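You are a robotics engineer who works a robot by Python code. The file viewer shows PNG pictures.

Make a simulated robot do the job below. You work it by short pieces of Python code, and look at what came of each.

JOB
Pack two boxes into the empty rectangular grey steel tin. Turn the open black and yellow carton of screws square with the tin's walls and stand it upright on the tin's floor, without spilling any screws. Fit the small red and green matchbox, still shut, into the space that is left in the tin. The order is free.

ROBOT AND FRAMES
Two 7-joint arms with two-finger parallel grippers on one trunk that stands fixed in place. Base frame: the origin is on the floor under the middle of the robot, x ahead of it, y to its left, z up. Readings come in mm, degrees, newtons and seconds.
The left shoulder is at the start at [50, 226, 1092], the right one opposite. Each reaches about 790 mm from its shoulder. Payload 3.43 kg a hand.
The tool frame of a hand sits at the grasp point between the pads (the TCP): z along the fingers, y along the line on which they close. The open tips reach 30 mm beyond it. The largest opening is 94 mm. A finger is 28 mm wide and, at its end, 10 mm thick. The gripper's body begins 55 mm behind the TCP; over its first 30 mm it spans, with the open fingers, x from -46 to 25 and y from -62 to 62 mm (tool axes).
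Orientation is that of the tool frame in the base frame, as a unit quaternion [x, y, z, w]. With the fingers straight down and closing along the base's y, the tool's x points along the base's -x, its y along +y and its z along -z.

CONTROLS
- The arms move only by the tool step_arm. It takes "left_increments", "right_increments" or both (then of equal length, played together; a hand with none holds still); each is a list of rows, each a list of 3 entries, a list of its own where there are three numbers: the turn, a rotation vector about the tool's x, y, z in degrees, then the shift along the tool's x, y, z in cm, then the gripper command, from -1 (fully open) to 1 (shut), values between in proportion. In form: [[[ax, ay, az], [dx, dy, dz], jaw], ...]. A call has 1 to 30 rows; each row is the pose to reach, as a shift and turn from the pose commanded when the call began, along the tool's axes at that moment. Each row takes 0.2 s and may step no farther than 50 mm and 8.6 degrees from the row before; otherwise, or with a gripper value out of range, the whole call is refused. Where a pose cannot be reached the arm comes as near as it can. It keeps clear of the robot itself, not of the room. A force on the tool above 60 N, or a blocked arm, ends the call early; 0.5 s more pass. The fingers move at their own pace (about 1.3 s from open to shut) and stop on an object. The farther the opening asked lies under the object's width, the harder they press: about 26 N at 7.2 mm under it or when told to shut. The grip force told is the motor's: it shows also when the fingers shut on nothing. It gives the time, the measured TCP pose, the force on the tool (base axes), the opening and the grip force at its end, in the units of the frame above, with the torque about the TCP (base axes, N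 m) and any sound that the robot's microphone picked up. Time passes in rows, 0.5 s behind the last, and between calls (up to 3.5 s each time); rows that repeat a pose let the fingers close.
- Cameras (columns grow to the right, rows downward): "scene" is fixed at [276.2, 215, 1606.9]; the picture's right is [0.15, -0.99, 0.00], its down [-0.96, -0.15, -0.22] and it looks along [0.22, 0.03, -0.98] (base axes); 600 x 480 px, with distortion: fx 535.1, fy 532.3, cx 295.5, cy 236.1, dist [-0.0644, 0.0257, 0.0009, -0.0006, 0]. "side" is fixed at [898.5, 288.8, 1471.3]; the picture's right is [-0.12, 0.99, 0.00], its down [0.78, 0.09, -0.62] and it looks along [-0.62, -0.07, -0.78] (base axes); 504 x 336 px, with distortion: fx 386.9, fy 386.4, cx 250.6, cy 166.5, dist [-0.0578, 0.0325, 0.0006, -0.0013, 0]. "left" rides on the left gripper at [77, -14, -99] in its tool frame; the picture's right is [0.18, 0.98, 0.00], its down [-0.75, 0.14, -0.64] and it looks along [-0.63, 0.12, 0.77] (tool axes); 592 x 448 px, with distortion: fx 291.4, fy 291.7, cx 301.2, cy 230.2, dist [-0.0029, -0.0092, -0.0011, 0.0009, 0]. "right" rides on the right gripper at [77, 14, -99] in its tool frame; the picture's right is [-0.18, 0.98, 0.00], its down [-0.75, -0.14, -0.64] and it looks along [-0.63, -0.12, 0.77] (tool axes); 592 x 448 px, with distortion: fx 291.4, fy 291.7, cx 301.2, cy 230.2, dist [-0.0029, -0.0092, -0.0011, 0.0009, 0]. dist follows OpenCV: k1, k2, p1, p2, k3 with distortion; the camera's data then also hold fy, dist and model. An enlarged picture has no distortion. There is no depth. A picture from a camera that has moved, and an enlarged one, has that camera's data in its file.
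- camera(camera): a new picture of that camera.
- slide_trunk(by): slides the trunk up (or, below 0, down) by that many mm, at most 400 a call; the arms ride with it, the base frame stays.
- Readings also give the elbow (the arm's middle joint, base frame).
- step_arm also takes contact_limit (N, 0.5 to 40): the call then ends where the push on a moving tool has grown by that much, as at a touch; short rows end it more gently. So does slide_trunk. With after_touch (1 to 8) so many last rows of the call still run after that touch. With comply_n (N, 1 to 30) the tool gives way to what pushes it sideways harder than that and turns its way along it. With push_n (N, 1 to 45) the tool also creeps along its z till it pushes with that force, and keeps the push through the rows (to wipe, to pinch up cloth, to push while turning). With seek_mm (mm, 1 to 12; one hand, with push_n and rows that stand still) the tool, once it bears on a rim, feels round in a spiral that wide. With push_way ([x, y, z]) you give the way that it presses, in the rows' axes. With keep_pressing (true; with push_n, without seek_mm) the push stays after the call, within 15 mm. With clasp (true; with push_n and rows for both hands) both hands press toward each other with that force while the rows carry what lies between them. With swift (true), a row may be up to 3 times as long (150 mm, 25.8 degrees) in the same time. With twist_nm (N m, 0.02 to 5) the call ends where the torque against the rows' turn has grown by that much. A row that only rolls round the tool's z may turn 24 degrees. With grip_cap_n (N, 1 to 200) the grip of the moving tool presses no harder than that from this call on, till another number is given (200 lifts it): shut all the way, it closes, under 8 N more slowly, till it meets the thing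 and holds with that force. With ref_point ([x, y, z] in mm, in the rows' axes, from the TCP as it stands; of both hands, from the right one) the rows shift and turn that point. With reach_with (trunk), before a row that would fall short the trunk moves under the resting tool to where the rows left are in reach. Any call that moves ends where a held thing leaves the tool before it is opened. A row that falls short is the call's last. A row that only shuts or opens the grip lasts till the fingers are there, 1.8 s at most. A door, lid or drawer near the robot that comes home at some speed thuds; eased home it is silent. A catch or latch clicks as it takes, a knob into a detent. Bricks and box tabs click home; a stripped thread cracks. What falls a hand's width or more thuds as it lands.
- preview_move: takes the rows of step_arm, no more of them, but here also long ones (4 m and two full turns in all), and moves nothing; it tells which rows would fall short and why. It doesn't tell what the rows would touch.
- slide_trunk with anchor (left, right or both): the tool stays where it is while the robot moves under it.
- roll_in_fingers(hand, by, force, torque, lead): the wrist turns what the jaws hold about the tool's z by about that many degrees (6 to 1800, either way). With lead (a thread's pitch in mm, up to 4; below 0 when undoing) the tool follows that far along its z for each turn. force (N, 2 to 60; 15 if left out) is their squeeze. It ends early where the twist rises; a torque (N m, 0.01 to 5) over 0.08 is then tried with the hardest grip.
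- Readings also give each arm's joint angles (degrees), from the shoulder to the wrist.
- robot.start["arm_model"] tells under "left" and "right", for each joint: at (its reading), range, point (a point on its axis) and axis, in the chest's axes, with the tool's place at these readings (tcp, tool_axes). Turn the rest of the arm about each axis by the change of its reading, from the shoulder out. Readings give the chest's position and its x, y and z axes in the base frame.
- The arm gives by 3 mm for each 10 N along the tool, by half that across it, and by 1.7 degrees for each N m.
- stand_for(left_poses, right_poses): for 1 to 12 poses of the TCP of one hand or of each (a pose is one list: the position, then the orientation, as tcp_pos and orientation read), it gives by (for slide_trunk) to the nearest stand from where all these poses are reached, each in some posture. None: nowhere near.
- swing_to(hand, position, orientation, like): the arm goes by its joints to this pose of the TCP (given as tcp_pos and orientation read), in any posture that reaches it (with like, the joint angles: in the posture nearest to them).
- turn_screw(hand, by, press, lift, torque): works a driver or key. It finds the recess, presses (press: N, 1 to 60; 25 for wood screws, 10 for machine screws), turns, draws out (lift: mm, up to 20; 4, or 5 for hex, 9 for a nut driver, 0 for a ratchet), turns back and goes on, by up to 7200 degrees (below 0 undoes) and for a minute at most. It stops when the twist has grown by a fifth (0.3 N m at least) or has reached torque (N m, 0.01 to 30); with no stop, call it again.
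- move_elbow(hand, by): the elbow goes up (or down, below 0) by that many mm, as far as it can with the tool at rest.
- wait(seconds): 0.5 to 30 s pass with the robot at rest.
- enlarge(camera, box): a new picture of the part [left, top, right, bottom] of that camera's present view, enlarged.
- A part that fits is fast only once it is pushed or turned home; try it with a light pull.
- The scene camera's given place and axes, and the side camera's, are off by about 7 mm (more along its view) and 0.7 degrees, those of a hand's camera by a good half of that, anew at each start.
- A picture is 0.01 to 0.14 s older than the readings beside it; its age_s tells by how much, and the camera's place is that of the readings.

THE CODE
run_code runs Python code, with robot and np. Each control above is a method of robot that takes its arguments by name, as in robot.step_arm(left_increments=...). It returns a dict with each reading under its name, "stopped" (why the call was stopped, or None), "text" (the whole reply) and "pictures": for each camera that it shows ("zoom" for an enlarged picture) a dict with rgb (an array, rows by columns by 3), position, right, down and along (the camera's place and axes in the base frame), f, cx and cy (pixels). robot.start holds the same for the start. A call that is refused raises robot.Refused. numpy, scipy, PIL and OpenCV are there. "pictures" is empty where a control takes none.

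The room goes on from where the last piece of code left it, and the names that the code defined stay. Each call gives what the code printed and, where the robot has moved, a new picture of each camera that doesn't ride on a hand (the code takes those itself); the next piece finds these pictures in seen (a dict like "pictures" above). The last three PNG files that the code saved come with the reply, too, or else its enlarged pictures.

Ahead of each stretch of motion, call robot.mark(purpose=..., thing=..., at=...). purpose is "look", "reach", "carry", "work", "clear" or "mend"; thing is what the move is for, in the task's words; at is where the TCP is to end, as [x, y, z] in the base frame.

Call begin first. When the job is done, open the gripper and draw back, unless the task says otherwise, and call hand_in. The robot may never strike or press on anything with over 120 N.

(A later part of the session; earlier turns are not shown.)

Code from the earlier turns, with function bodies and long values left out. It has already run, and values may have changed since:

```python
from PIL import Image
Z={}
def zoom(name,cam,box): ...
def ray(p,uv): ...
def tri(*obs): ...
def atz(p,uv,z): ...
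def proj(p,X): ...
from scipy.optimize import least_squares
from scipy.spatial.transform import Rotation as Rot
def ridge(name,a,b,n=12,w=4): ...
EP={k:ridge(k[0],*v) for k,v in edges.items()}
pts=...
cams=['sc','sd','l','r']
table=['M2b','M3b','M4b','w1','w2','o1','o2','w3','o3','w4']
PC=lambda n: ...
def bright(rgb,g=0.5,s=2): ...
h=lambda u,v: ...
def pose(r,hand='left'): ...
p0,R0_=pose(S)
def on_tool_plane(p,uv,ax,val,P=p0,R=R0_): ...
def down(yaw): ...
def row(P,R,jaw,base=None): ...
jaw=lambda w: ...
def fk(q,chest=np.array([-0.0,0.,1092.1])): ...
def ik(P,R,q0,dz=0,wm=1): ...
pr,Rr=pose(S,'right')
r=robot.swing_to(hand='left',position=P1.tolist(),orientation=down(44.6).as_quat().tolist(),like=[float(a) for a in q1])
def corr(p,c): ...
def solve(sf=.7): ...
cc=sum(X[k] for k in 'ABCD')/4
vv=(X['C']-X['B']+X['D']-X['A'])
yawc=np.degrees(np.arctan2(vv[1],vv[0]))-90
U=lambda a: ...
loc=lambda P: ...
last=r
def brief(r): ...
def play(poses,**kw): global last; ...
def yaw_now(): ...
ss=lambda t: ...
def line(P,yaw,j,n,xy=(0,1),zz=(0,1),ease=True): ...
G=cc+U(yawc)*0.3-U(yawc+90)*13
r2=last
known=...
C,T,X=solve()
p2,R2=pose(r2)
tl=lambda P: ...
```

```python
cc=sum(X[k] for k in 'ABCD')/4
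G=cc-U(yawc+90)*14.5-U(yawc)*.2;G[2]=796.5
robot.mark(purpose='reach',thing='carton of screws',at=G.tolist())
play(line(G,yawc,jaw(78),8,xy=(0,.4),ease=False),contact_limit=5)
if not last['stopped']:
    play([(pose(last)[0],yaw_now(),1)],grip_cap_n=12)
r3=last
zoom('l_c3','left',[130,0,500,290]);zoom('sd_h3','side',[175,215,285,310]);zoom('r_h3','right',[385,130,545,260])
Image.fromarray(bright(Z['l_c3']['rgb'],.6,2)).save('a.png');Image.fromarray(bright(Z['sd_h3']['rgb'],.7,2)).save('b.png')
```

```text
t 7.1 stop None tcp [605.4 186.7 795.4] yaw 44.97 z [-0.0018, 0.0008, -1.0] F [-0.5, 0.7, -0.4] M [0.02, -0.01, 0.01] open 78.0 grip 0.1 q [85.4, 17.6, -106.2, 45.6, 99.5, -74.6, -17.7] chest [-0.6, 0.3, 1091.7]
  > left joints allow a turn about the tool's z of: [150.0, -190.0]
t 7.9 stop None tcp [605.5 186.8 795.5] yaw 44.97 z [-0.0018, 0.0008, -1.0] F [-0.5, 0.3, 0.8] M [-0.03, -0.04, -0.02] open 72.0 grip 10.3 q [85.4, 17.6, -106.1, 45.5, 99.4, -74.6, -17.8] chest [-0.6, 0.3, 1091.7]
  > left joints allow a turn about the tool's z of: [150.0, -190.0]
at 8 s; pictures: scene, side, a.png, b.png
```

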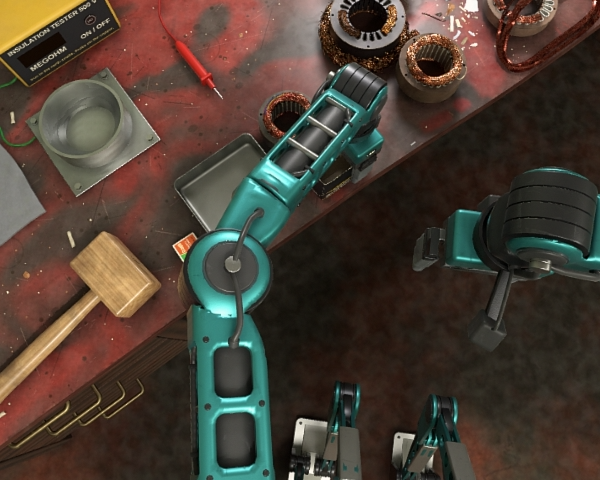

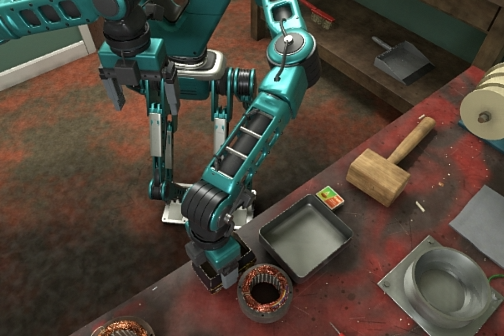

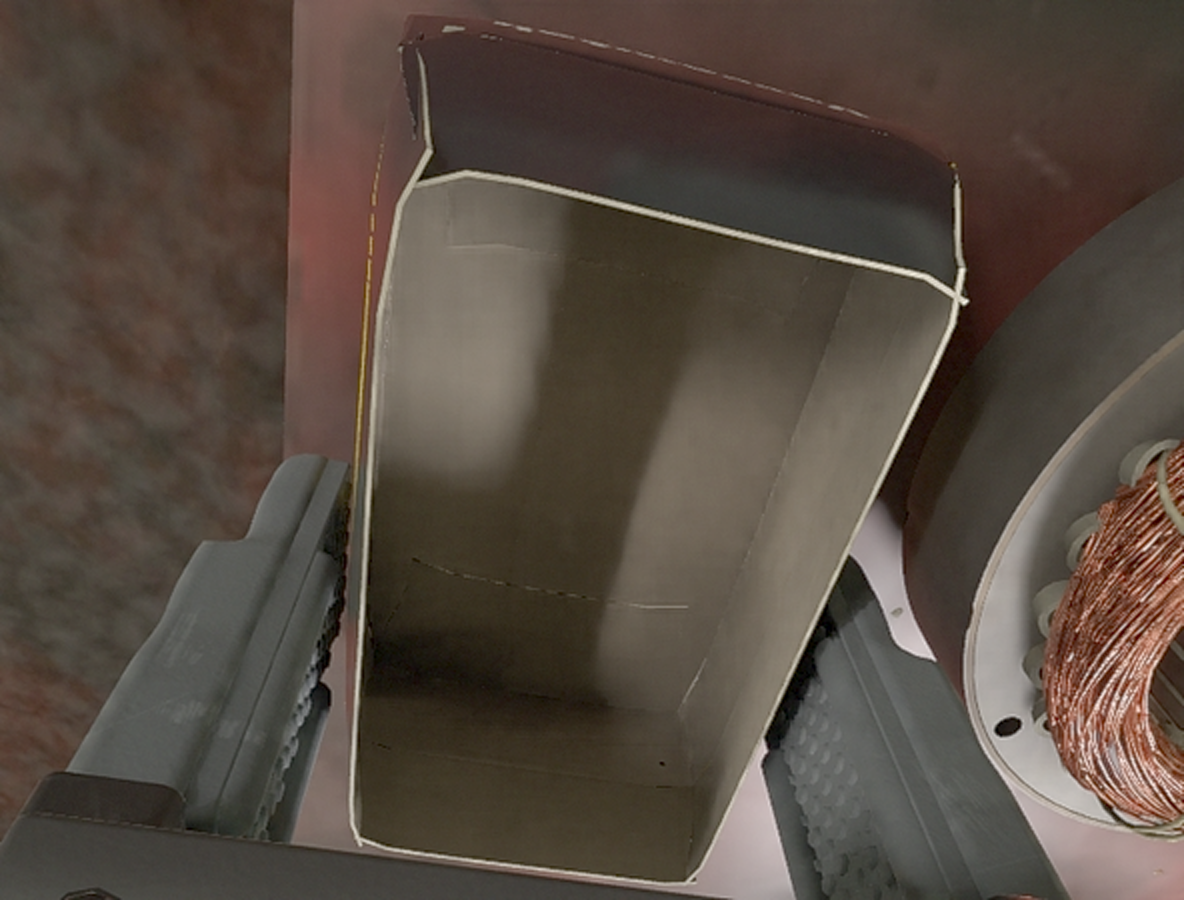

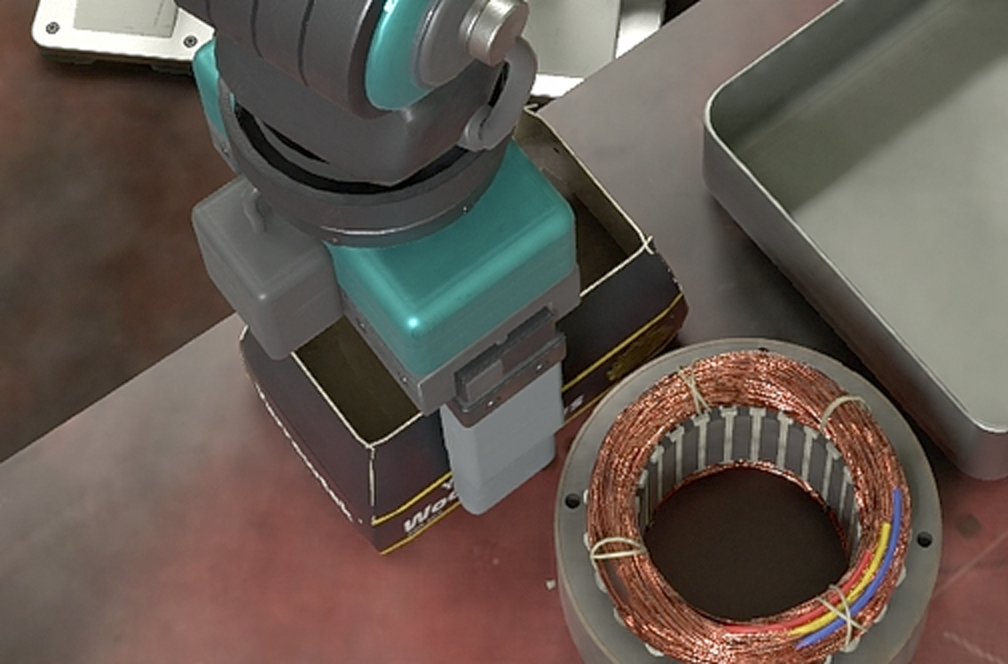

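```python
tc=np.array([T[0],T[1],0]);tu=U(T[3]);tv=U(T[3]+90)
PL=tc+14.5*tu-24.5*tv;PL[2]=797
robot.mark(purpose='carry',thing='carton of screws',at=PL.tolist())
p=pose(last)[0]
play(line(p+[0,0,45],yaw_now(),1,6))
r4=last
zoom('l_c4','left',[130,0,500,290]);zoom('sd_h4','side',[175,215,285,310])
Image.fromarray(bright(Z['l_c4']['rgb'],.6,2)).save('a.png');Image.fromarray(bright(Z['sd_h4']['rgb'],.7,2)).save('b.png')
```

```text
t 9.4 stop None tcp [604.8 186.9 841.6] yaw 44.97 z [-0.0026, -0.0011, -1.0] F [-0.1, -0.1, -2.9] M [-0.01, -0.03, 0.01] open 72.0 grip 10.0 q [89.6, 19.7, -104.2, 49.4, 99.3, -78.9, -16.1] chest [-0.4, 0.4, 1091.6]
  > left joints allow a turn about the tool's z of: [150.0, -190.0]
at 9 s; pictures: scene, side, a.png, b.png
```

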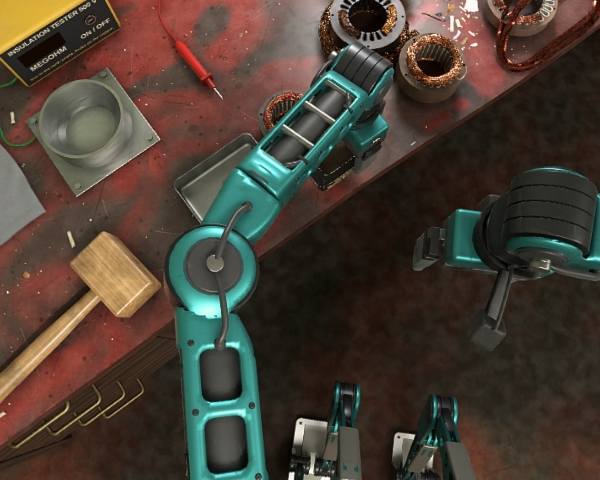

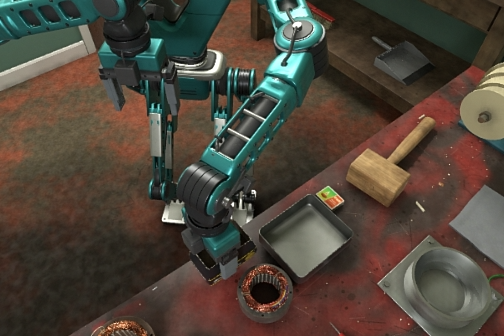

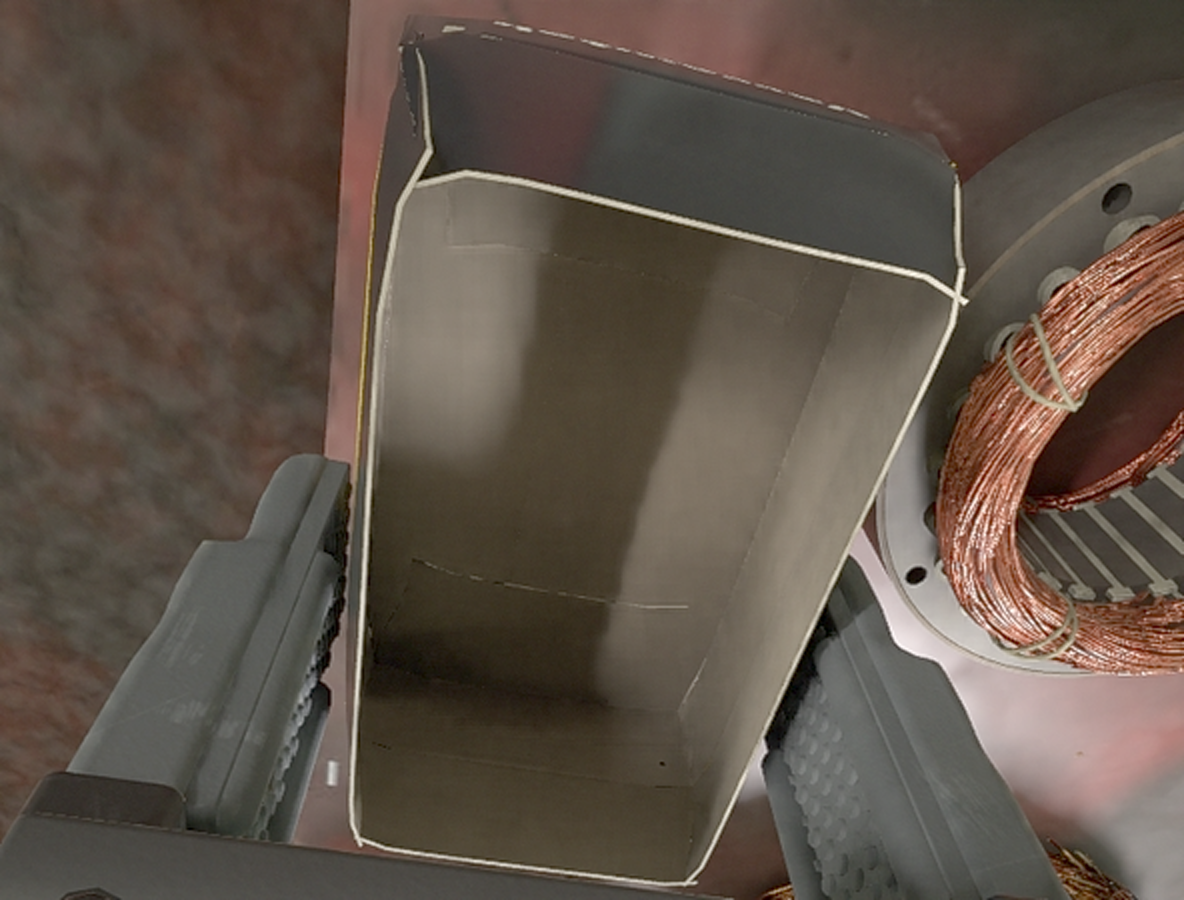

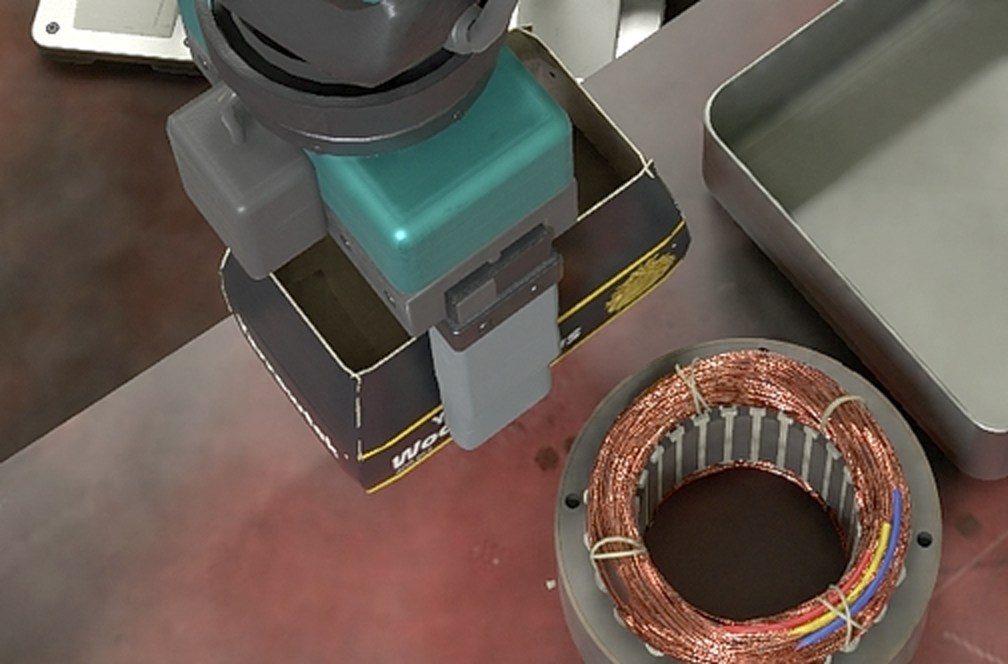

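```python
def arc(P,yaw,j,n,ztop,xy=(.1,.92),zt=(.25,.7),jf=None):
    p=pose(last)[0];y0=yaw_now();P=np.array(P,float);o=[]
    for i in range(1,n+1):
        t=i/n;a=ss((t-xy[0])/(xy[1]-xy[0]));z=p[2]+(ztop-p[2])*ss(t/zt[0])+(P[2]-ztop)*ss((t-zt[1])/(1-zt[1]))
        q=p+(P-p)*a;q[2]=z;o.append((q,y0+(yaw-y0)*a,jf(t,q) if jf else j))
    return o
path=arc([PL[0],PL[1],848],T[3]+90,1,22,884)
print(robot.preview_move(left_increments=[row(p,down(y),j,pose(last)) for p,y,j in path+[(PL,135,1)]])['text'])
play(path);r5=last
L5=robot.camera(camera='left')['pictures']['left'];Z['l_full5']=L5
zoom('sd_h5','side',[235,185,365,300]);zoom('r_h5','right',[470,70,592,215])
Image.fromarray(bright(L5['rgb'],.6,2)).save('a.png');Image.fromarray(bright(Z['sd_h5']['rgb'],.7,2)).save('b.png');Image.fromarray(bright(Z['r_h5']['rgb'],.7,2)).save('c.png')
```

```text
every row is in reach
t 14.2 stop None tcp [549.8 344.9 847.2] yaw 135.03 z [0.0048, 0.0041, -1.0] F [0.1, -0.2, -3.2] M [0.03, -0.03, 0.0] open 72.0 grip 9.9 q [95.6, 45.6, -110.9, 68.7, 99.7, -75.6, 66.2] chest [0.0, -0.8, 1091.3]
  > left joints allow a turn about the tool's z of: [230.0, -110.0]
at 14 s; pictures: scene, side, a.png, b.png, c.png
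```

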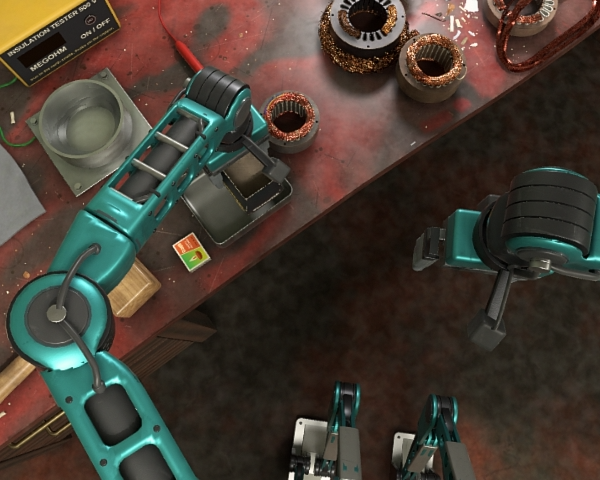

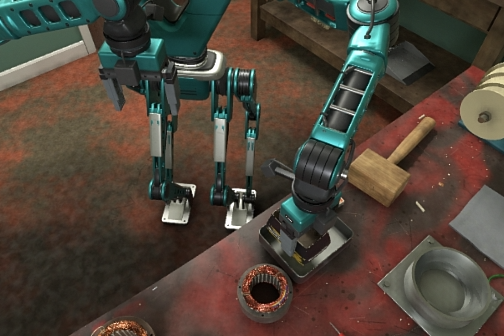

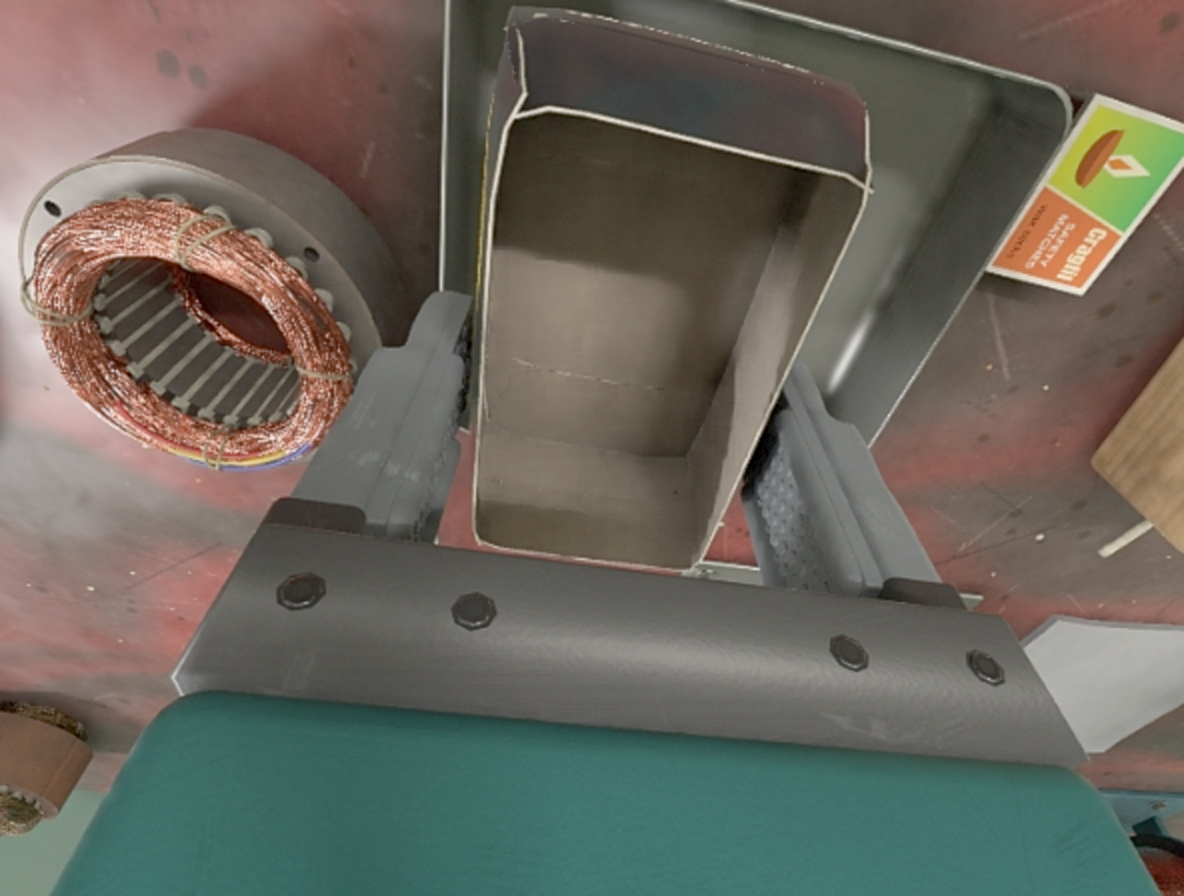

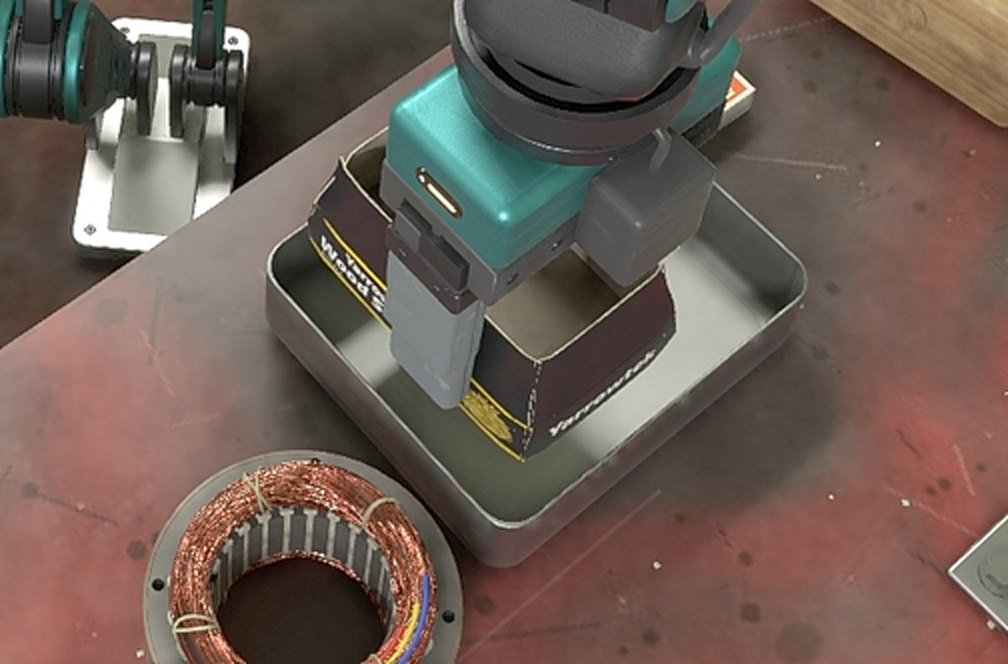

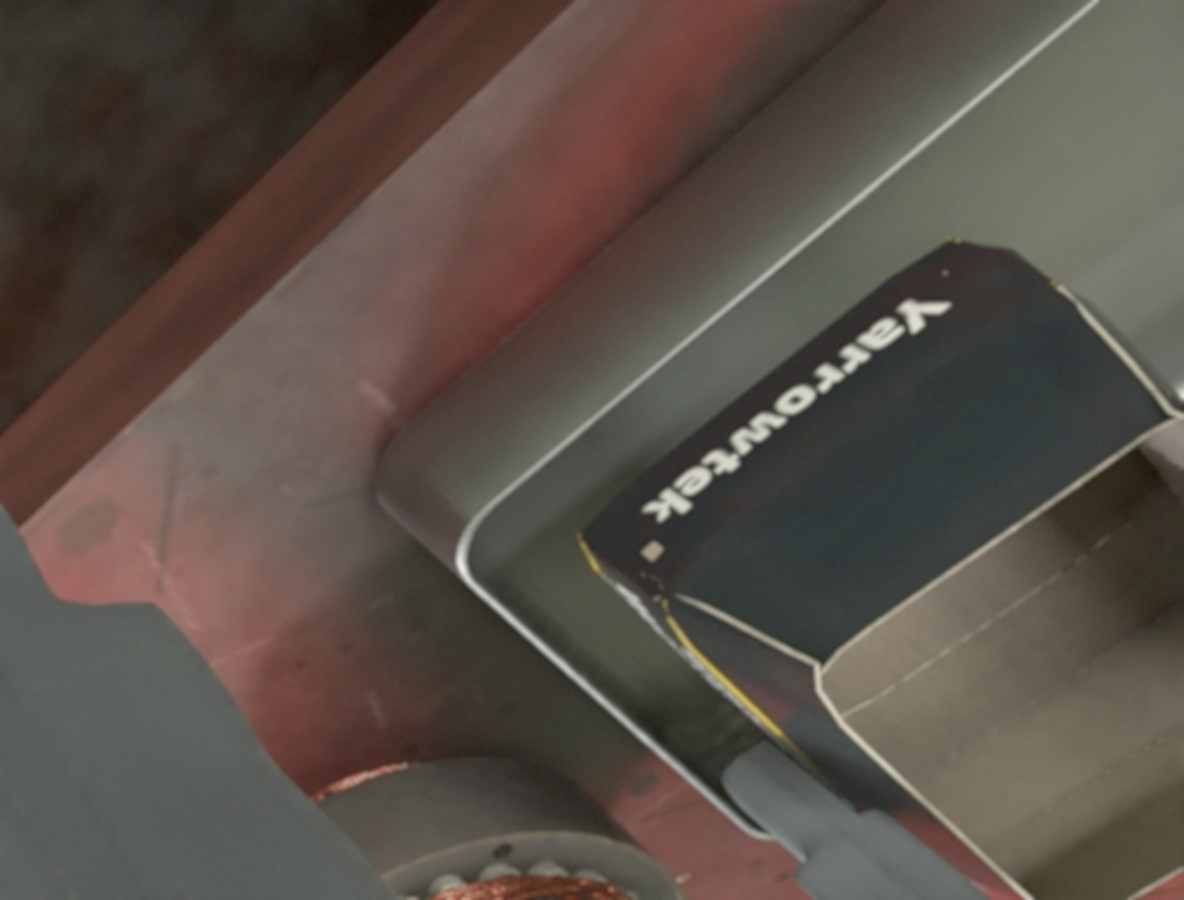

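```python
zoom('l_a5','left',[0,0,290,220]);zoom('l_b5','left',[340,0,592,230])
def conv(src,dst,uv,z): return proj(Z[dst],atz(Z[src],uv,z))
p5,R5=pose(r5);tl=lambda P:R5.inv().apply(P-p5)
for n,e,a,b in [('l_a5','right',(446,10),(442,280)),('l_b5','near',(750,4),(1030,78)),('l_b5','left',(1055,155),(875,438))]:
    E=ridge(n,conv('l_full5',n,h(*a),790),conv('l_full5',n,h(*b),790),w=5);EP[(n,e)]=E
    print(e,[np.round(tl(atz(PC(n),uv,T[2]))[:2],1).tolist() for uv in E[::2]])
Image.fromarray(bright(Z['l_a5']['rgb'],.7,2)).save('a.png');Image.fromarray(bright(Z['l_b5']['rgb'],.7,2)).save('b.png')
```

```text
right [[62.3, -49.0], [54.1, -49.1], [45.2, -49.2], [35.5, -49.2], [24.9, -49.1], [13.2, -49.2]]
near [[77.9, 17.7], [77.9, 28.3], [77.9, 39.2], [77.9, 50.2], [77.9, 61.6], [77.9, 73.1]]
left [[61.5, 98.9], [50.0, 98.9], [36.9, 100.4], [23.2, 98.8], [7.4, 98.8], [-10.4, 98.7]]
at 14 s; pictures: a.png, b.png
```

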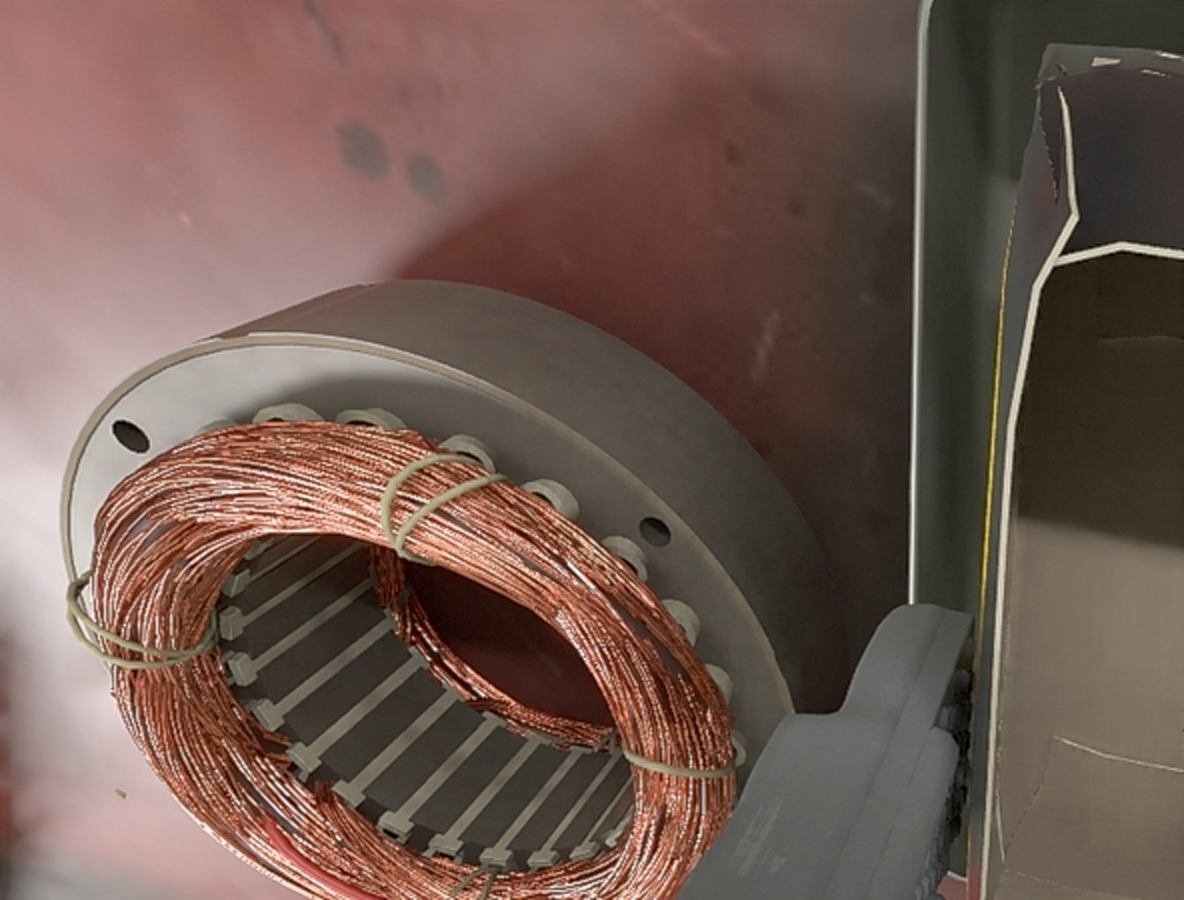

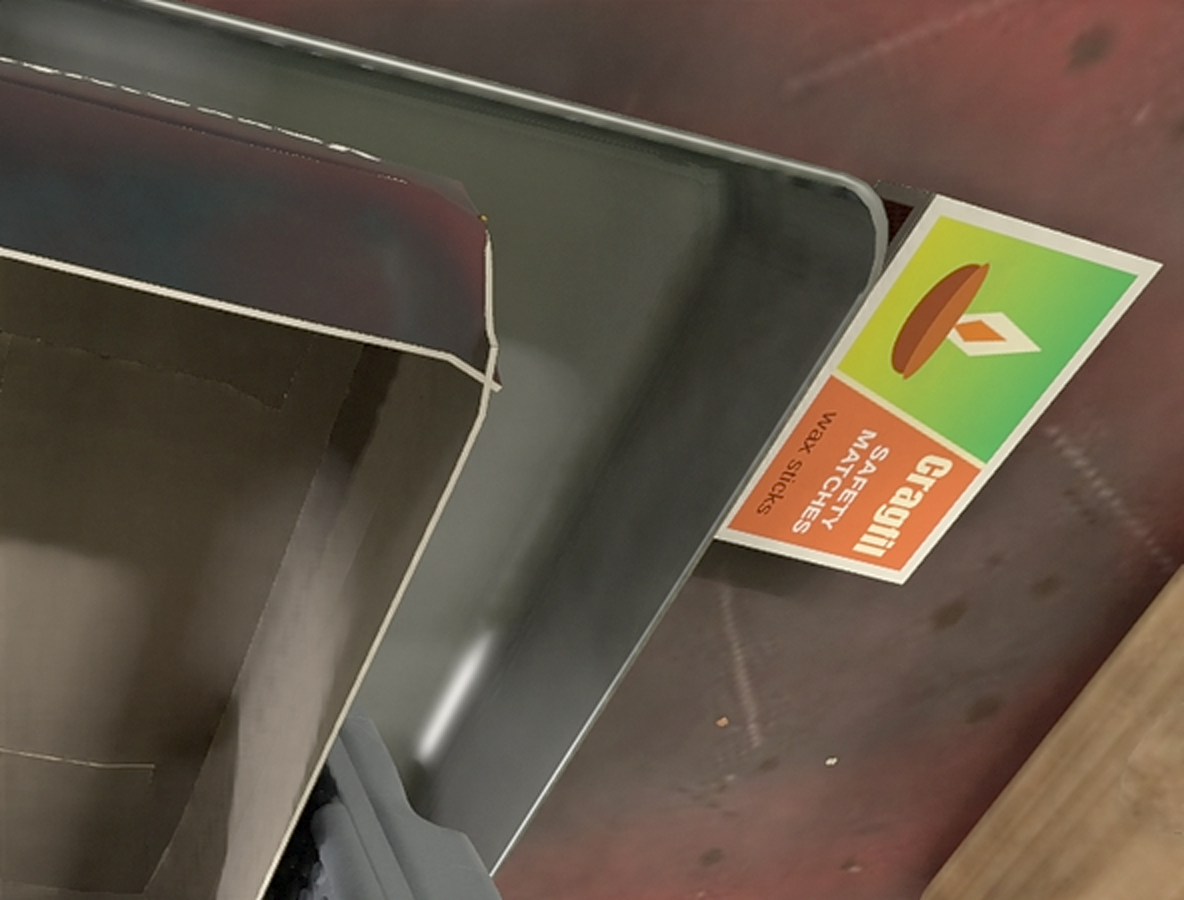

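```python
pts['h2'].append(('l_a5',h(131,437)));pts['h3'].append(('l_a5',h(656,531)))
pts['M2'].append(('l_b5',h(936,195)));pts['M3'].append(('l_b5',h(1163,264)));pts['M4'].append(('l_b5',h(903,584)));pts['o1'].append(('l_b5',h(722,721)));pts['M2b'].append(('l_b5',h(879,180)))
C,T,X=solve()
tc=np.array([T[0],T[1],0]);tu=U(T[3]);tv=U(T[3]+90);tloc=lambda P:np.array([(P-tc)@tu,(P-tc)@tv,P[2]])
print('tcp in tin',tloc(p5),[tloc(atz(PC('l_a5'),uv,T[2])) for uv in EP[('l_a5','right')][::5]])
PL=p5+0.9*tu+0.3*tv;PL[2]=796
robot.mark(purpose='carry',thing='carton of screws',at=PL.tolist())
path=[(np.r_[PL[:2],z],T[3]+90,1) for z in list(np.arange(843,802,-4.5))+[800.5,799,798,797,796]]
play(path,contact_limit=4);r6=last;print(tloc(pose(last)[0]))
L6=robot.camera(camera='left')['pictures']['left'];Z['l_full6']=L6
zoom('sd_h6','side',[235,185,365,300]);zoom('r_h6','right',[470,70,592,215])
Image.fromarray(bright(L6['rgb'],.6,2)).save('a.png');Image.fromarray(bright(Z['sd_h6']['rgb'],.7,2)).save('b.png');Image.fromarray(bright(Z['r_h6']['rgb'],.7,2)).save('c.png')
```

```text
cost 47.68290395536086 465 3.82029177972339
sc [-0.86, -0.32, 8.68, -0.08, -0.03, 0.47, 0.84]
sd [-0.71, 8.35, -2.91, 0.23, -0.14, 0.34, -0.02]
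l [-4.13, 0.12, -3.97, -0.47, 0.43, -0.37, 0.34]
r [3.16, 0.89, 2.76, -0.02, 0.13, -0.06, 0.31]
tin [522.9 351.9 790.7  45.1  73.8  63.8 750.1] [0.3 0.3 0.7 0.2 0.2 0.2 0.8]
tcp in tin [ 14.1 -24.  847.2] [array([-48.2, -73.7, 790.7]), array([-26.4, -73.8, 790.7]), array([  0.8, -73.8, 790.7])]
t 17.4 stop stopped in row 14 (left hand): the force on the tool changed by as much as was asked; the commanded pose now lies on the row's line, as far along as the tool got tcp [551.5 345.6 801. ] yaw 135.03 z [-0.0011, -0.0026, -1.0] F [1.1, 0.0, -1.1] M [0.06, -0.08, 0.02] open 72.0 grip 10.0 q [89.5, 43.9, -110.2, 64.9, 99.0, -71.3, 64.6] chest [-0.1, -0.8, 1091.2]
  > left joints allow a turn about the tool's z of: [230.0, -110.0]
  > stopped in row 14 (left hand): the force on the tool changed by as much as was asked; the commanded pose now lies on the row's line, as far along as the tool got
[ 15.8 -24.7 801. ]
at 17 s; pictures: scene, side, a.png, b.png, c.png
```

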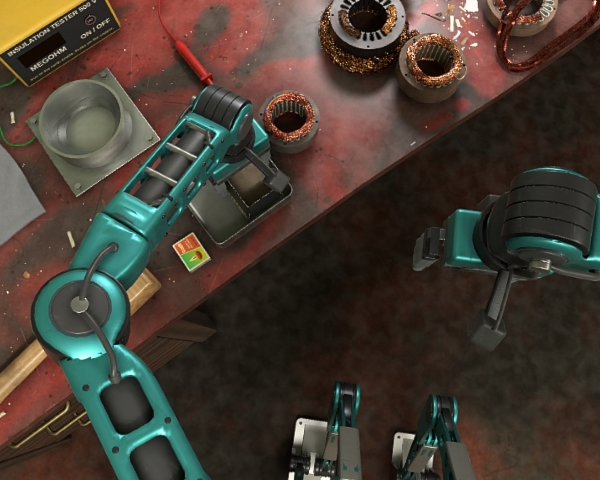

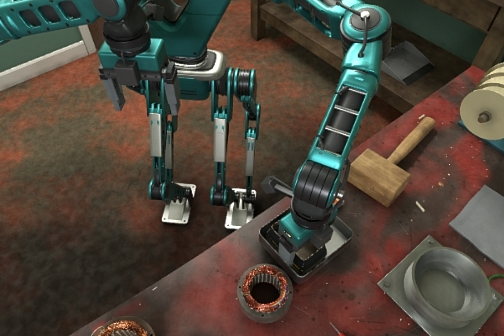

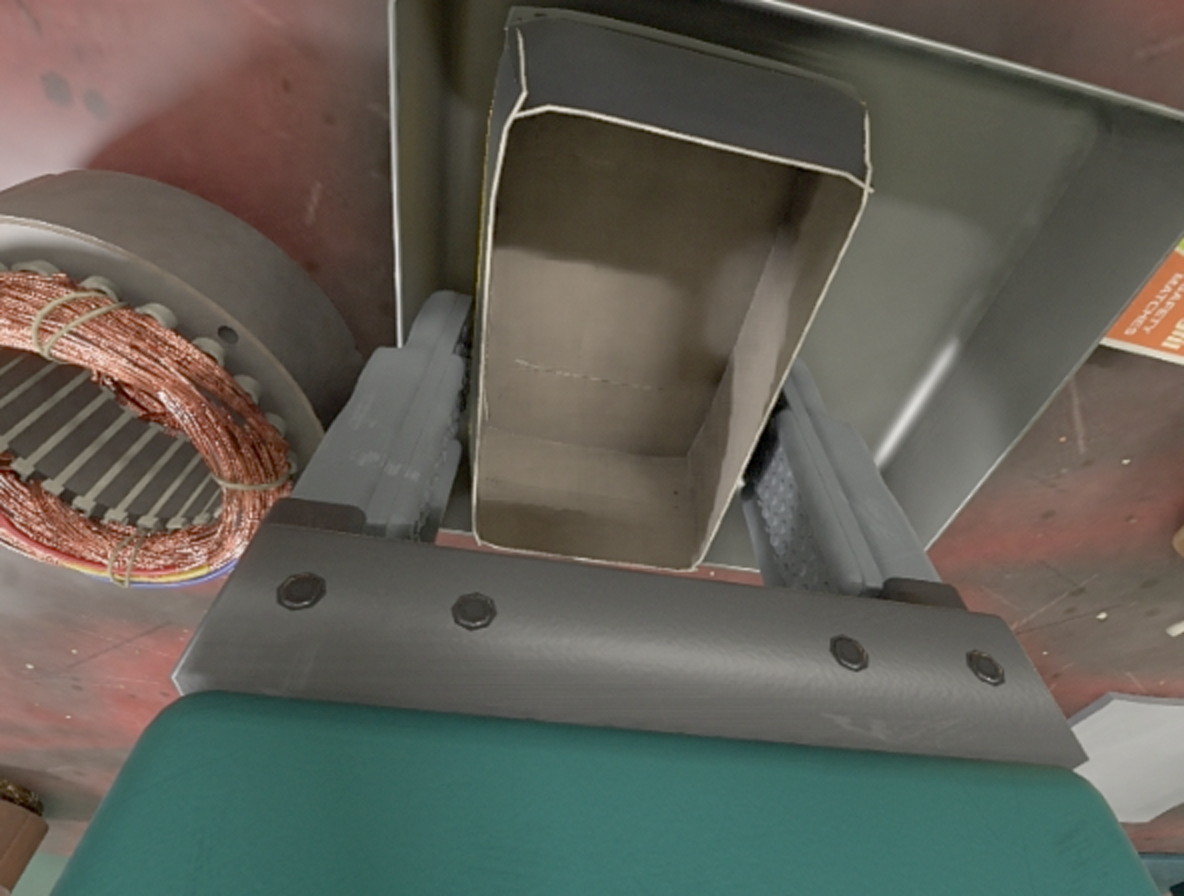

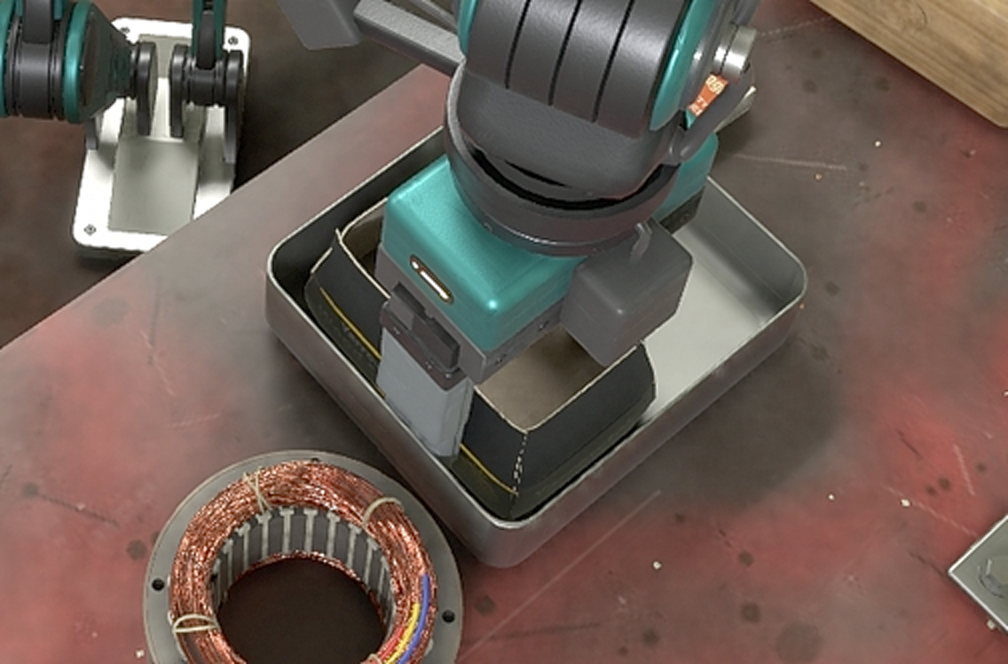

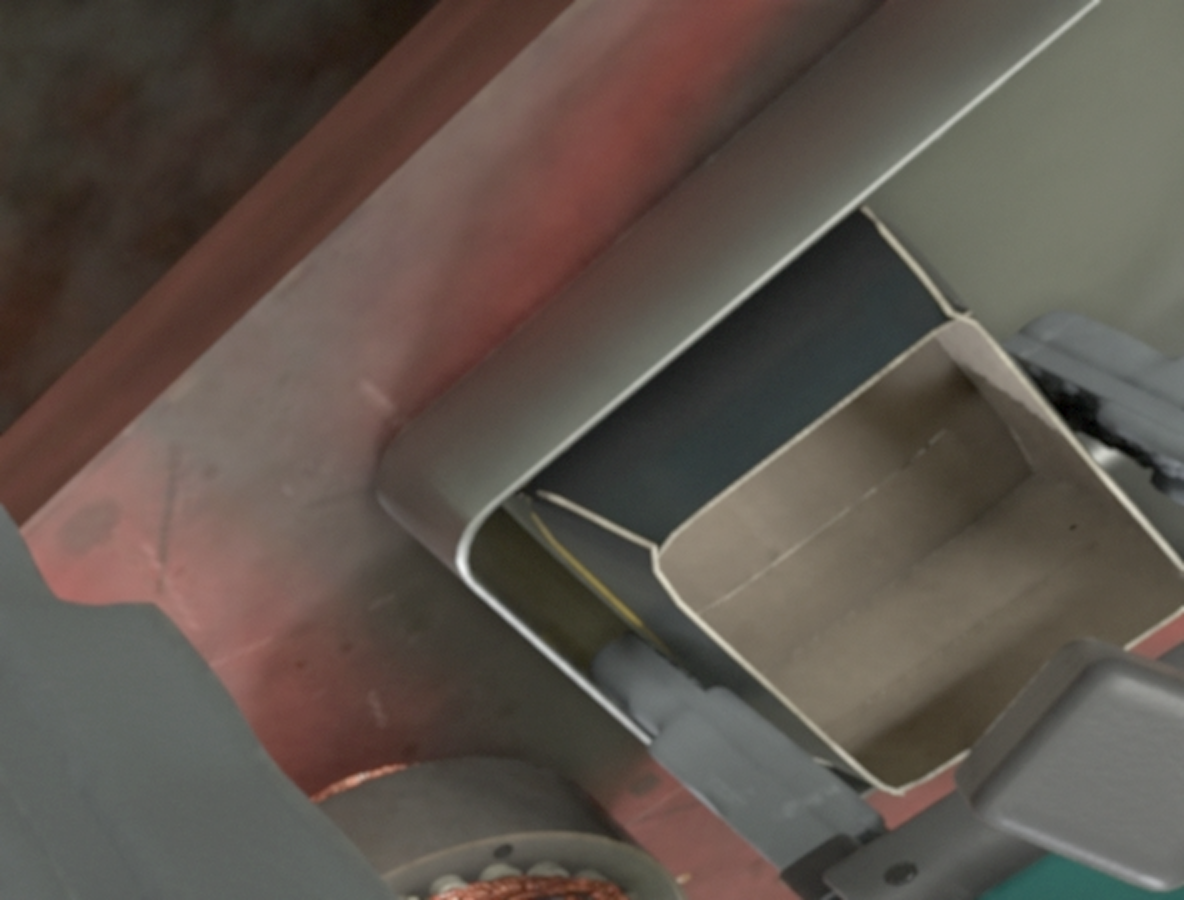

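```python
last=robot.wait(seconds=0.8);brief(last);print(last['text'])
zoom('l_f6','left',[160,110,270,210]);zoom('sd_f6','side',[270,225,315,265]);zoom('sc_6','scene',[205,140,305,235])
Image.fromarray(bright(Z['l_f6']['rgb'],.6,1)).save('a.png');Image.fromarray(bright(Z['sd_f6']['rgb'],.7,2)).save('b.png');Image.fromarray(bright(Z['sc_6']['rgb'],.6,2)).save('c.png')
```

```text
t 18.2 stop None tcp [551.6 345.6 801. ] yaw 135.03 z [-0.0011, -0.0026, -1.0] F [-0.5, 0.3, -2.7] M [0.04, -0.02, 0.05] open 72.0 grip 10.4 q [89.5, 43.8, -110.2, 64.8, 99.0, -71.3, 64.5] chest [0.0, -0.8, 1091.3]
time: 18.2
left_tcp_pos: [551.6, 345.6, 801.0]
left_orientation: [-0.383, 0.924, -0.001, -0.001]
left_force: [-0.5, 0.3, -2.7]
left_mean force: [-0.15, -0.13, -2.36]
left_moment: [0.04, -0.02, 0.05]
left_opening: 72.0
left_grasp_force: 10.4
left_joint angles: [89.5, 43.8, -110.2, 64.8, 99.0, -71.3, 64.5]
left_elbow: [282.6, 424.8, 1083.2]
right_tcp_pos: [407.8, 40.7, 1015.6]
right_orientation: [0.001, 1.0, 0.0, 0.0]
right_force: [0.3, 0.2, 0.3]
right_mean force: [0.13, 0.05, 0.07]
right_moment: [-0.02, -0.01, 0.03]
right_opening: 93.8
right_grasp_force: 0.0
right_joint angles: [94.6, 5.6, -74.1, 87.2, -86.1, 106.5, -97.2]
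right_elbow: [353.4, -235.7, 1119.1]
trunk travel left (down, up): [-119.0, 148.0]
chest position: [0.0, -0.8, 1091.3]
chest axes: [[1.0, 0.0, -0.0002], [0.0, 1.0, -0.0001], [0.0002, 0.0001, 1.0]]
at 18 s; pictures: scene, side, a.png, b.png, c.png
```

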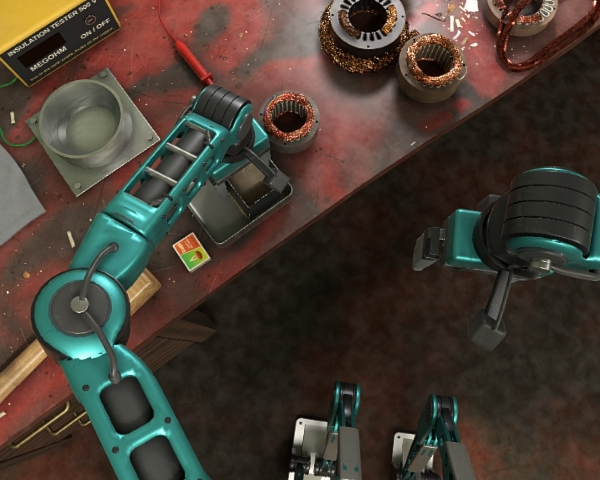

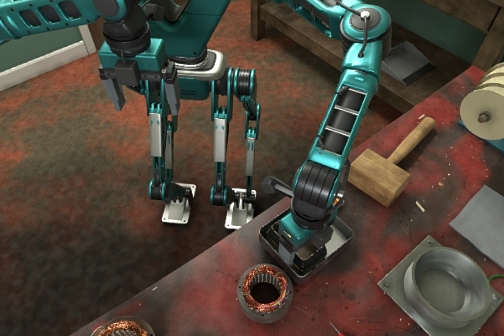

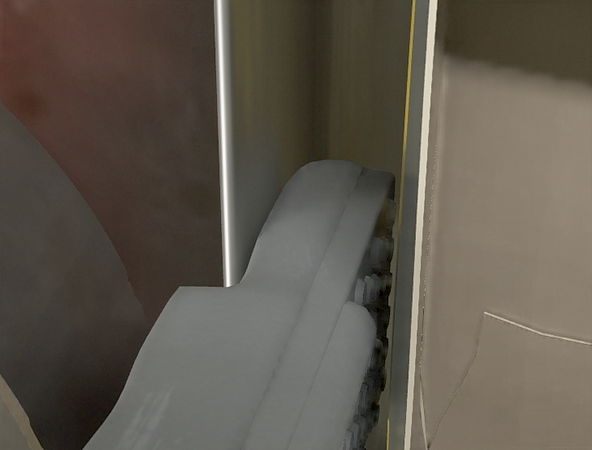

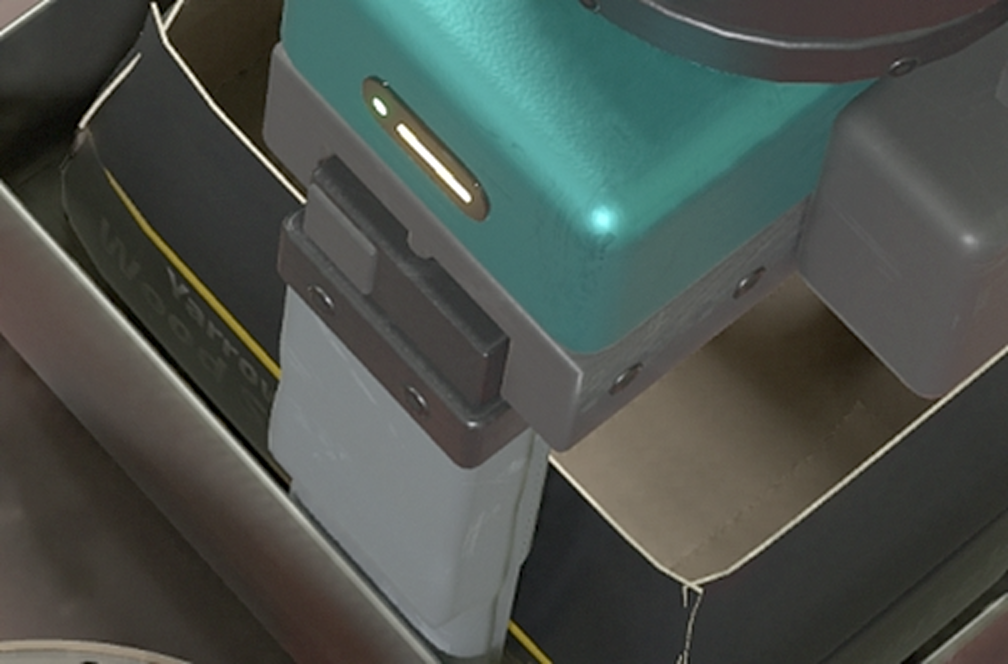

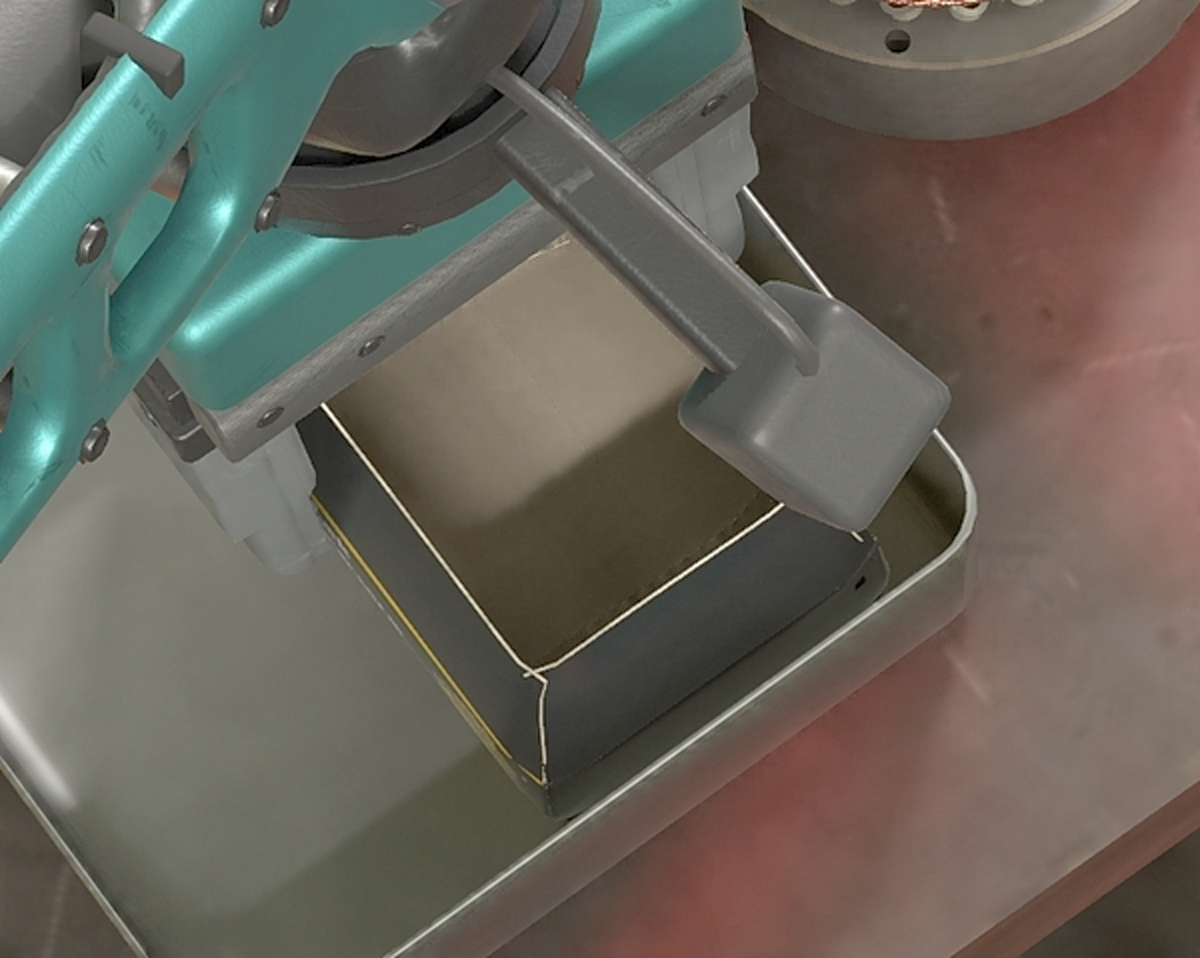

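```python
p=pose(last)[0];Q=p-1.0*tu+0.4*tv;Q[2]=798.5
robot.mark(purpose='carry',thing='carton of screws',at=Q.tolist())
pa=line(Q,yaw_now(),1,3,ease=False)
play(pa+[pa[-1]]*2);print(last.get('left_mean force'),tloc(pose(last)[0]))
L7=robot.camera(camera='left')['pictures']['left'];zoom('sd_f7','side',[270,235,315,275]);zoom('l_f7','left',[160,110,270,210])
Image.fromarray(bright(L7['rgb'],.6,2)).save('a.png');Image.fromarray(bright(Z['sd_f7']['rgb'],.7,2)).save('b.png');Image.fromarray(bright(Z['l_f7']['rgb'],.6,1)).save('c.png')
```

```text
t 19.3 stop None tcp [551.  345.4 800.9] yaw 135.03 z [-0.0011, -0.0026, -1.0] F [3.1, 1.6, 3.7] M [0.11, 0.07, -0.04] open 72.0 grip 10.3 q [89.4, 43.9, -110.2, 65.0, 98.9, -71.2, 64.6] chest [-0.3, -1.0, 1091.3]
  > left joints allow a turn about the tool's z of: [230.0, -110.0]
[2.03, 0.58, 2.47] [ 15.3 -24.5 800.9]
at 19 s; pictures: scene, side, a.png, b.png, c.png
```

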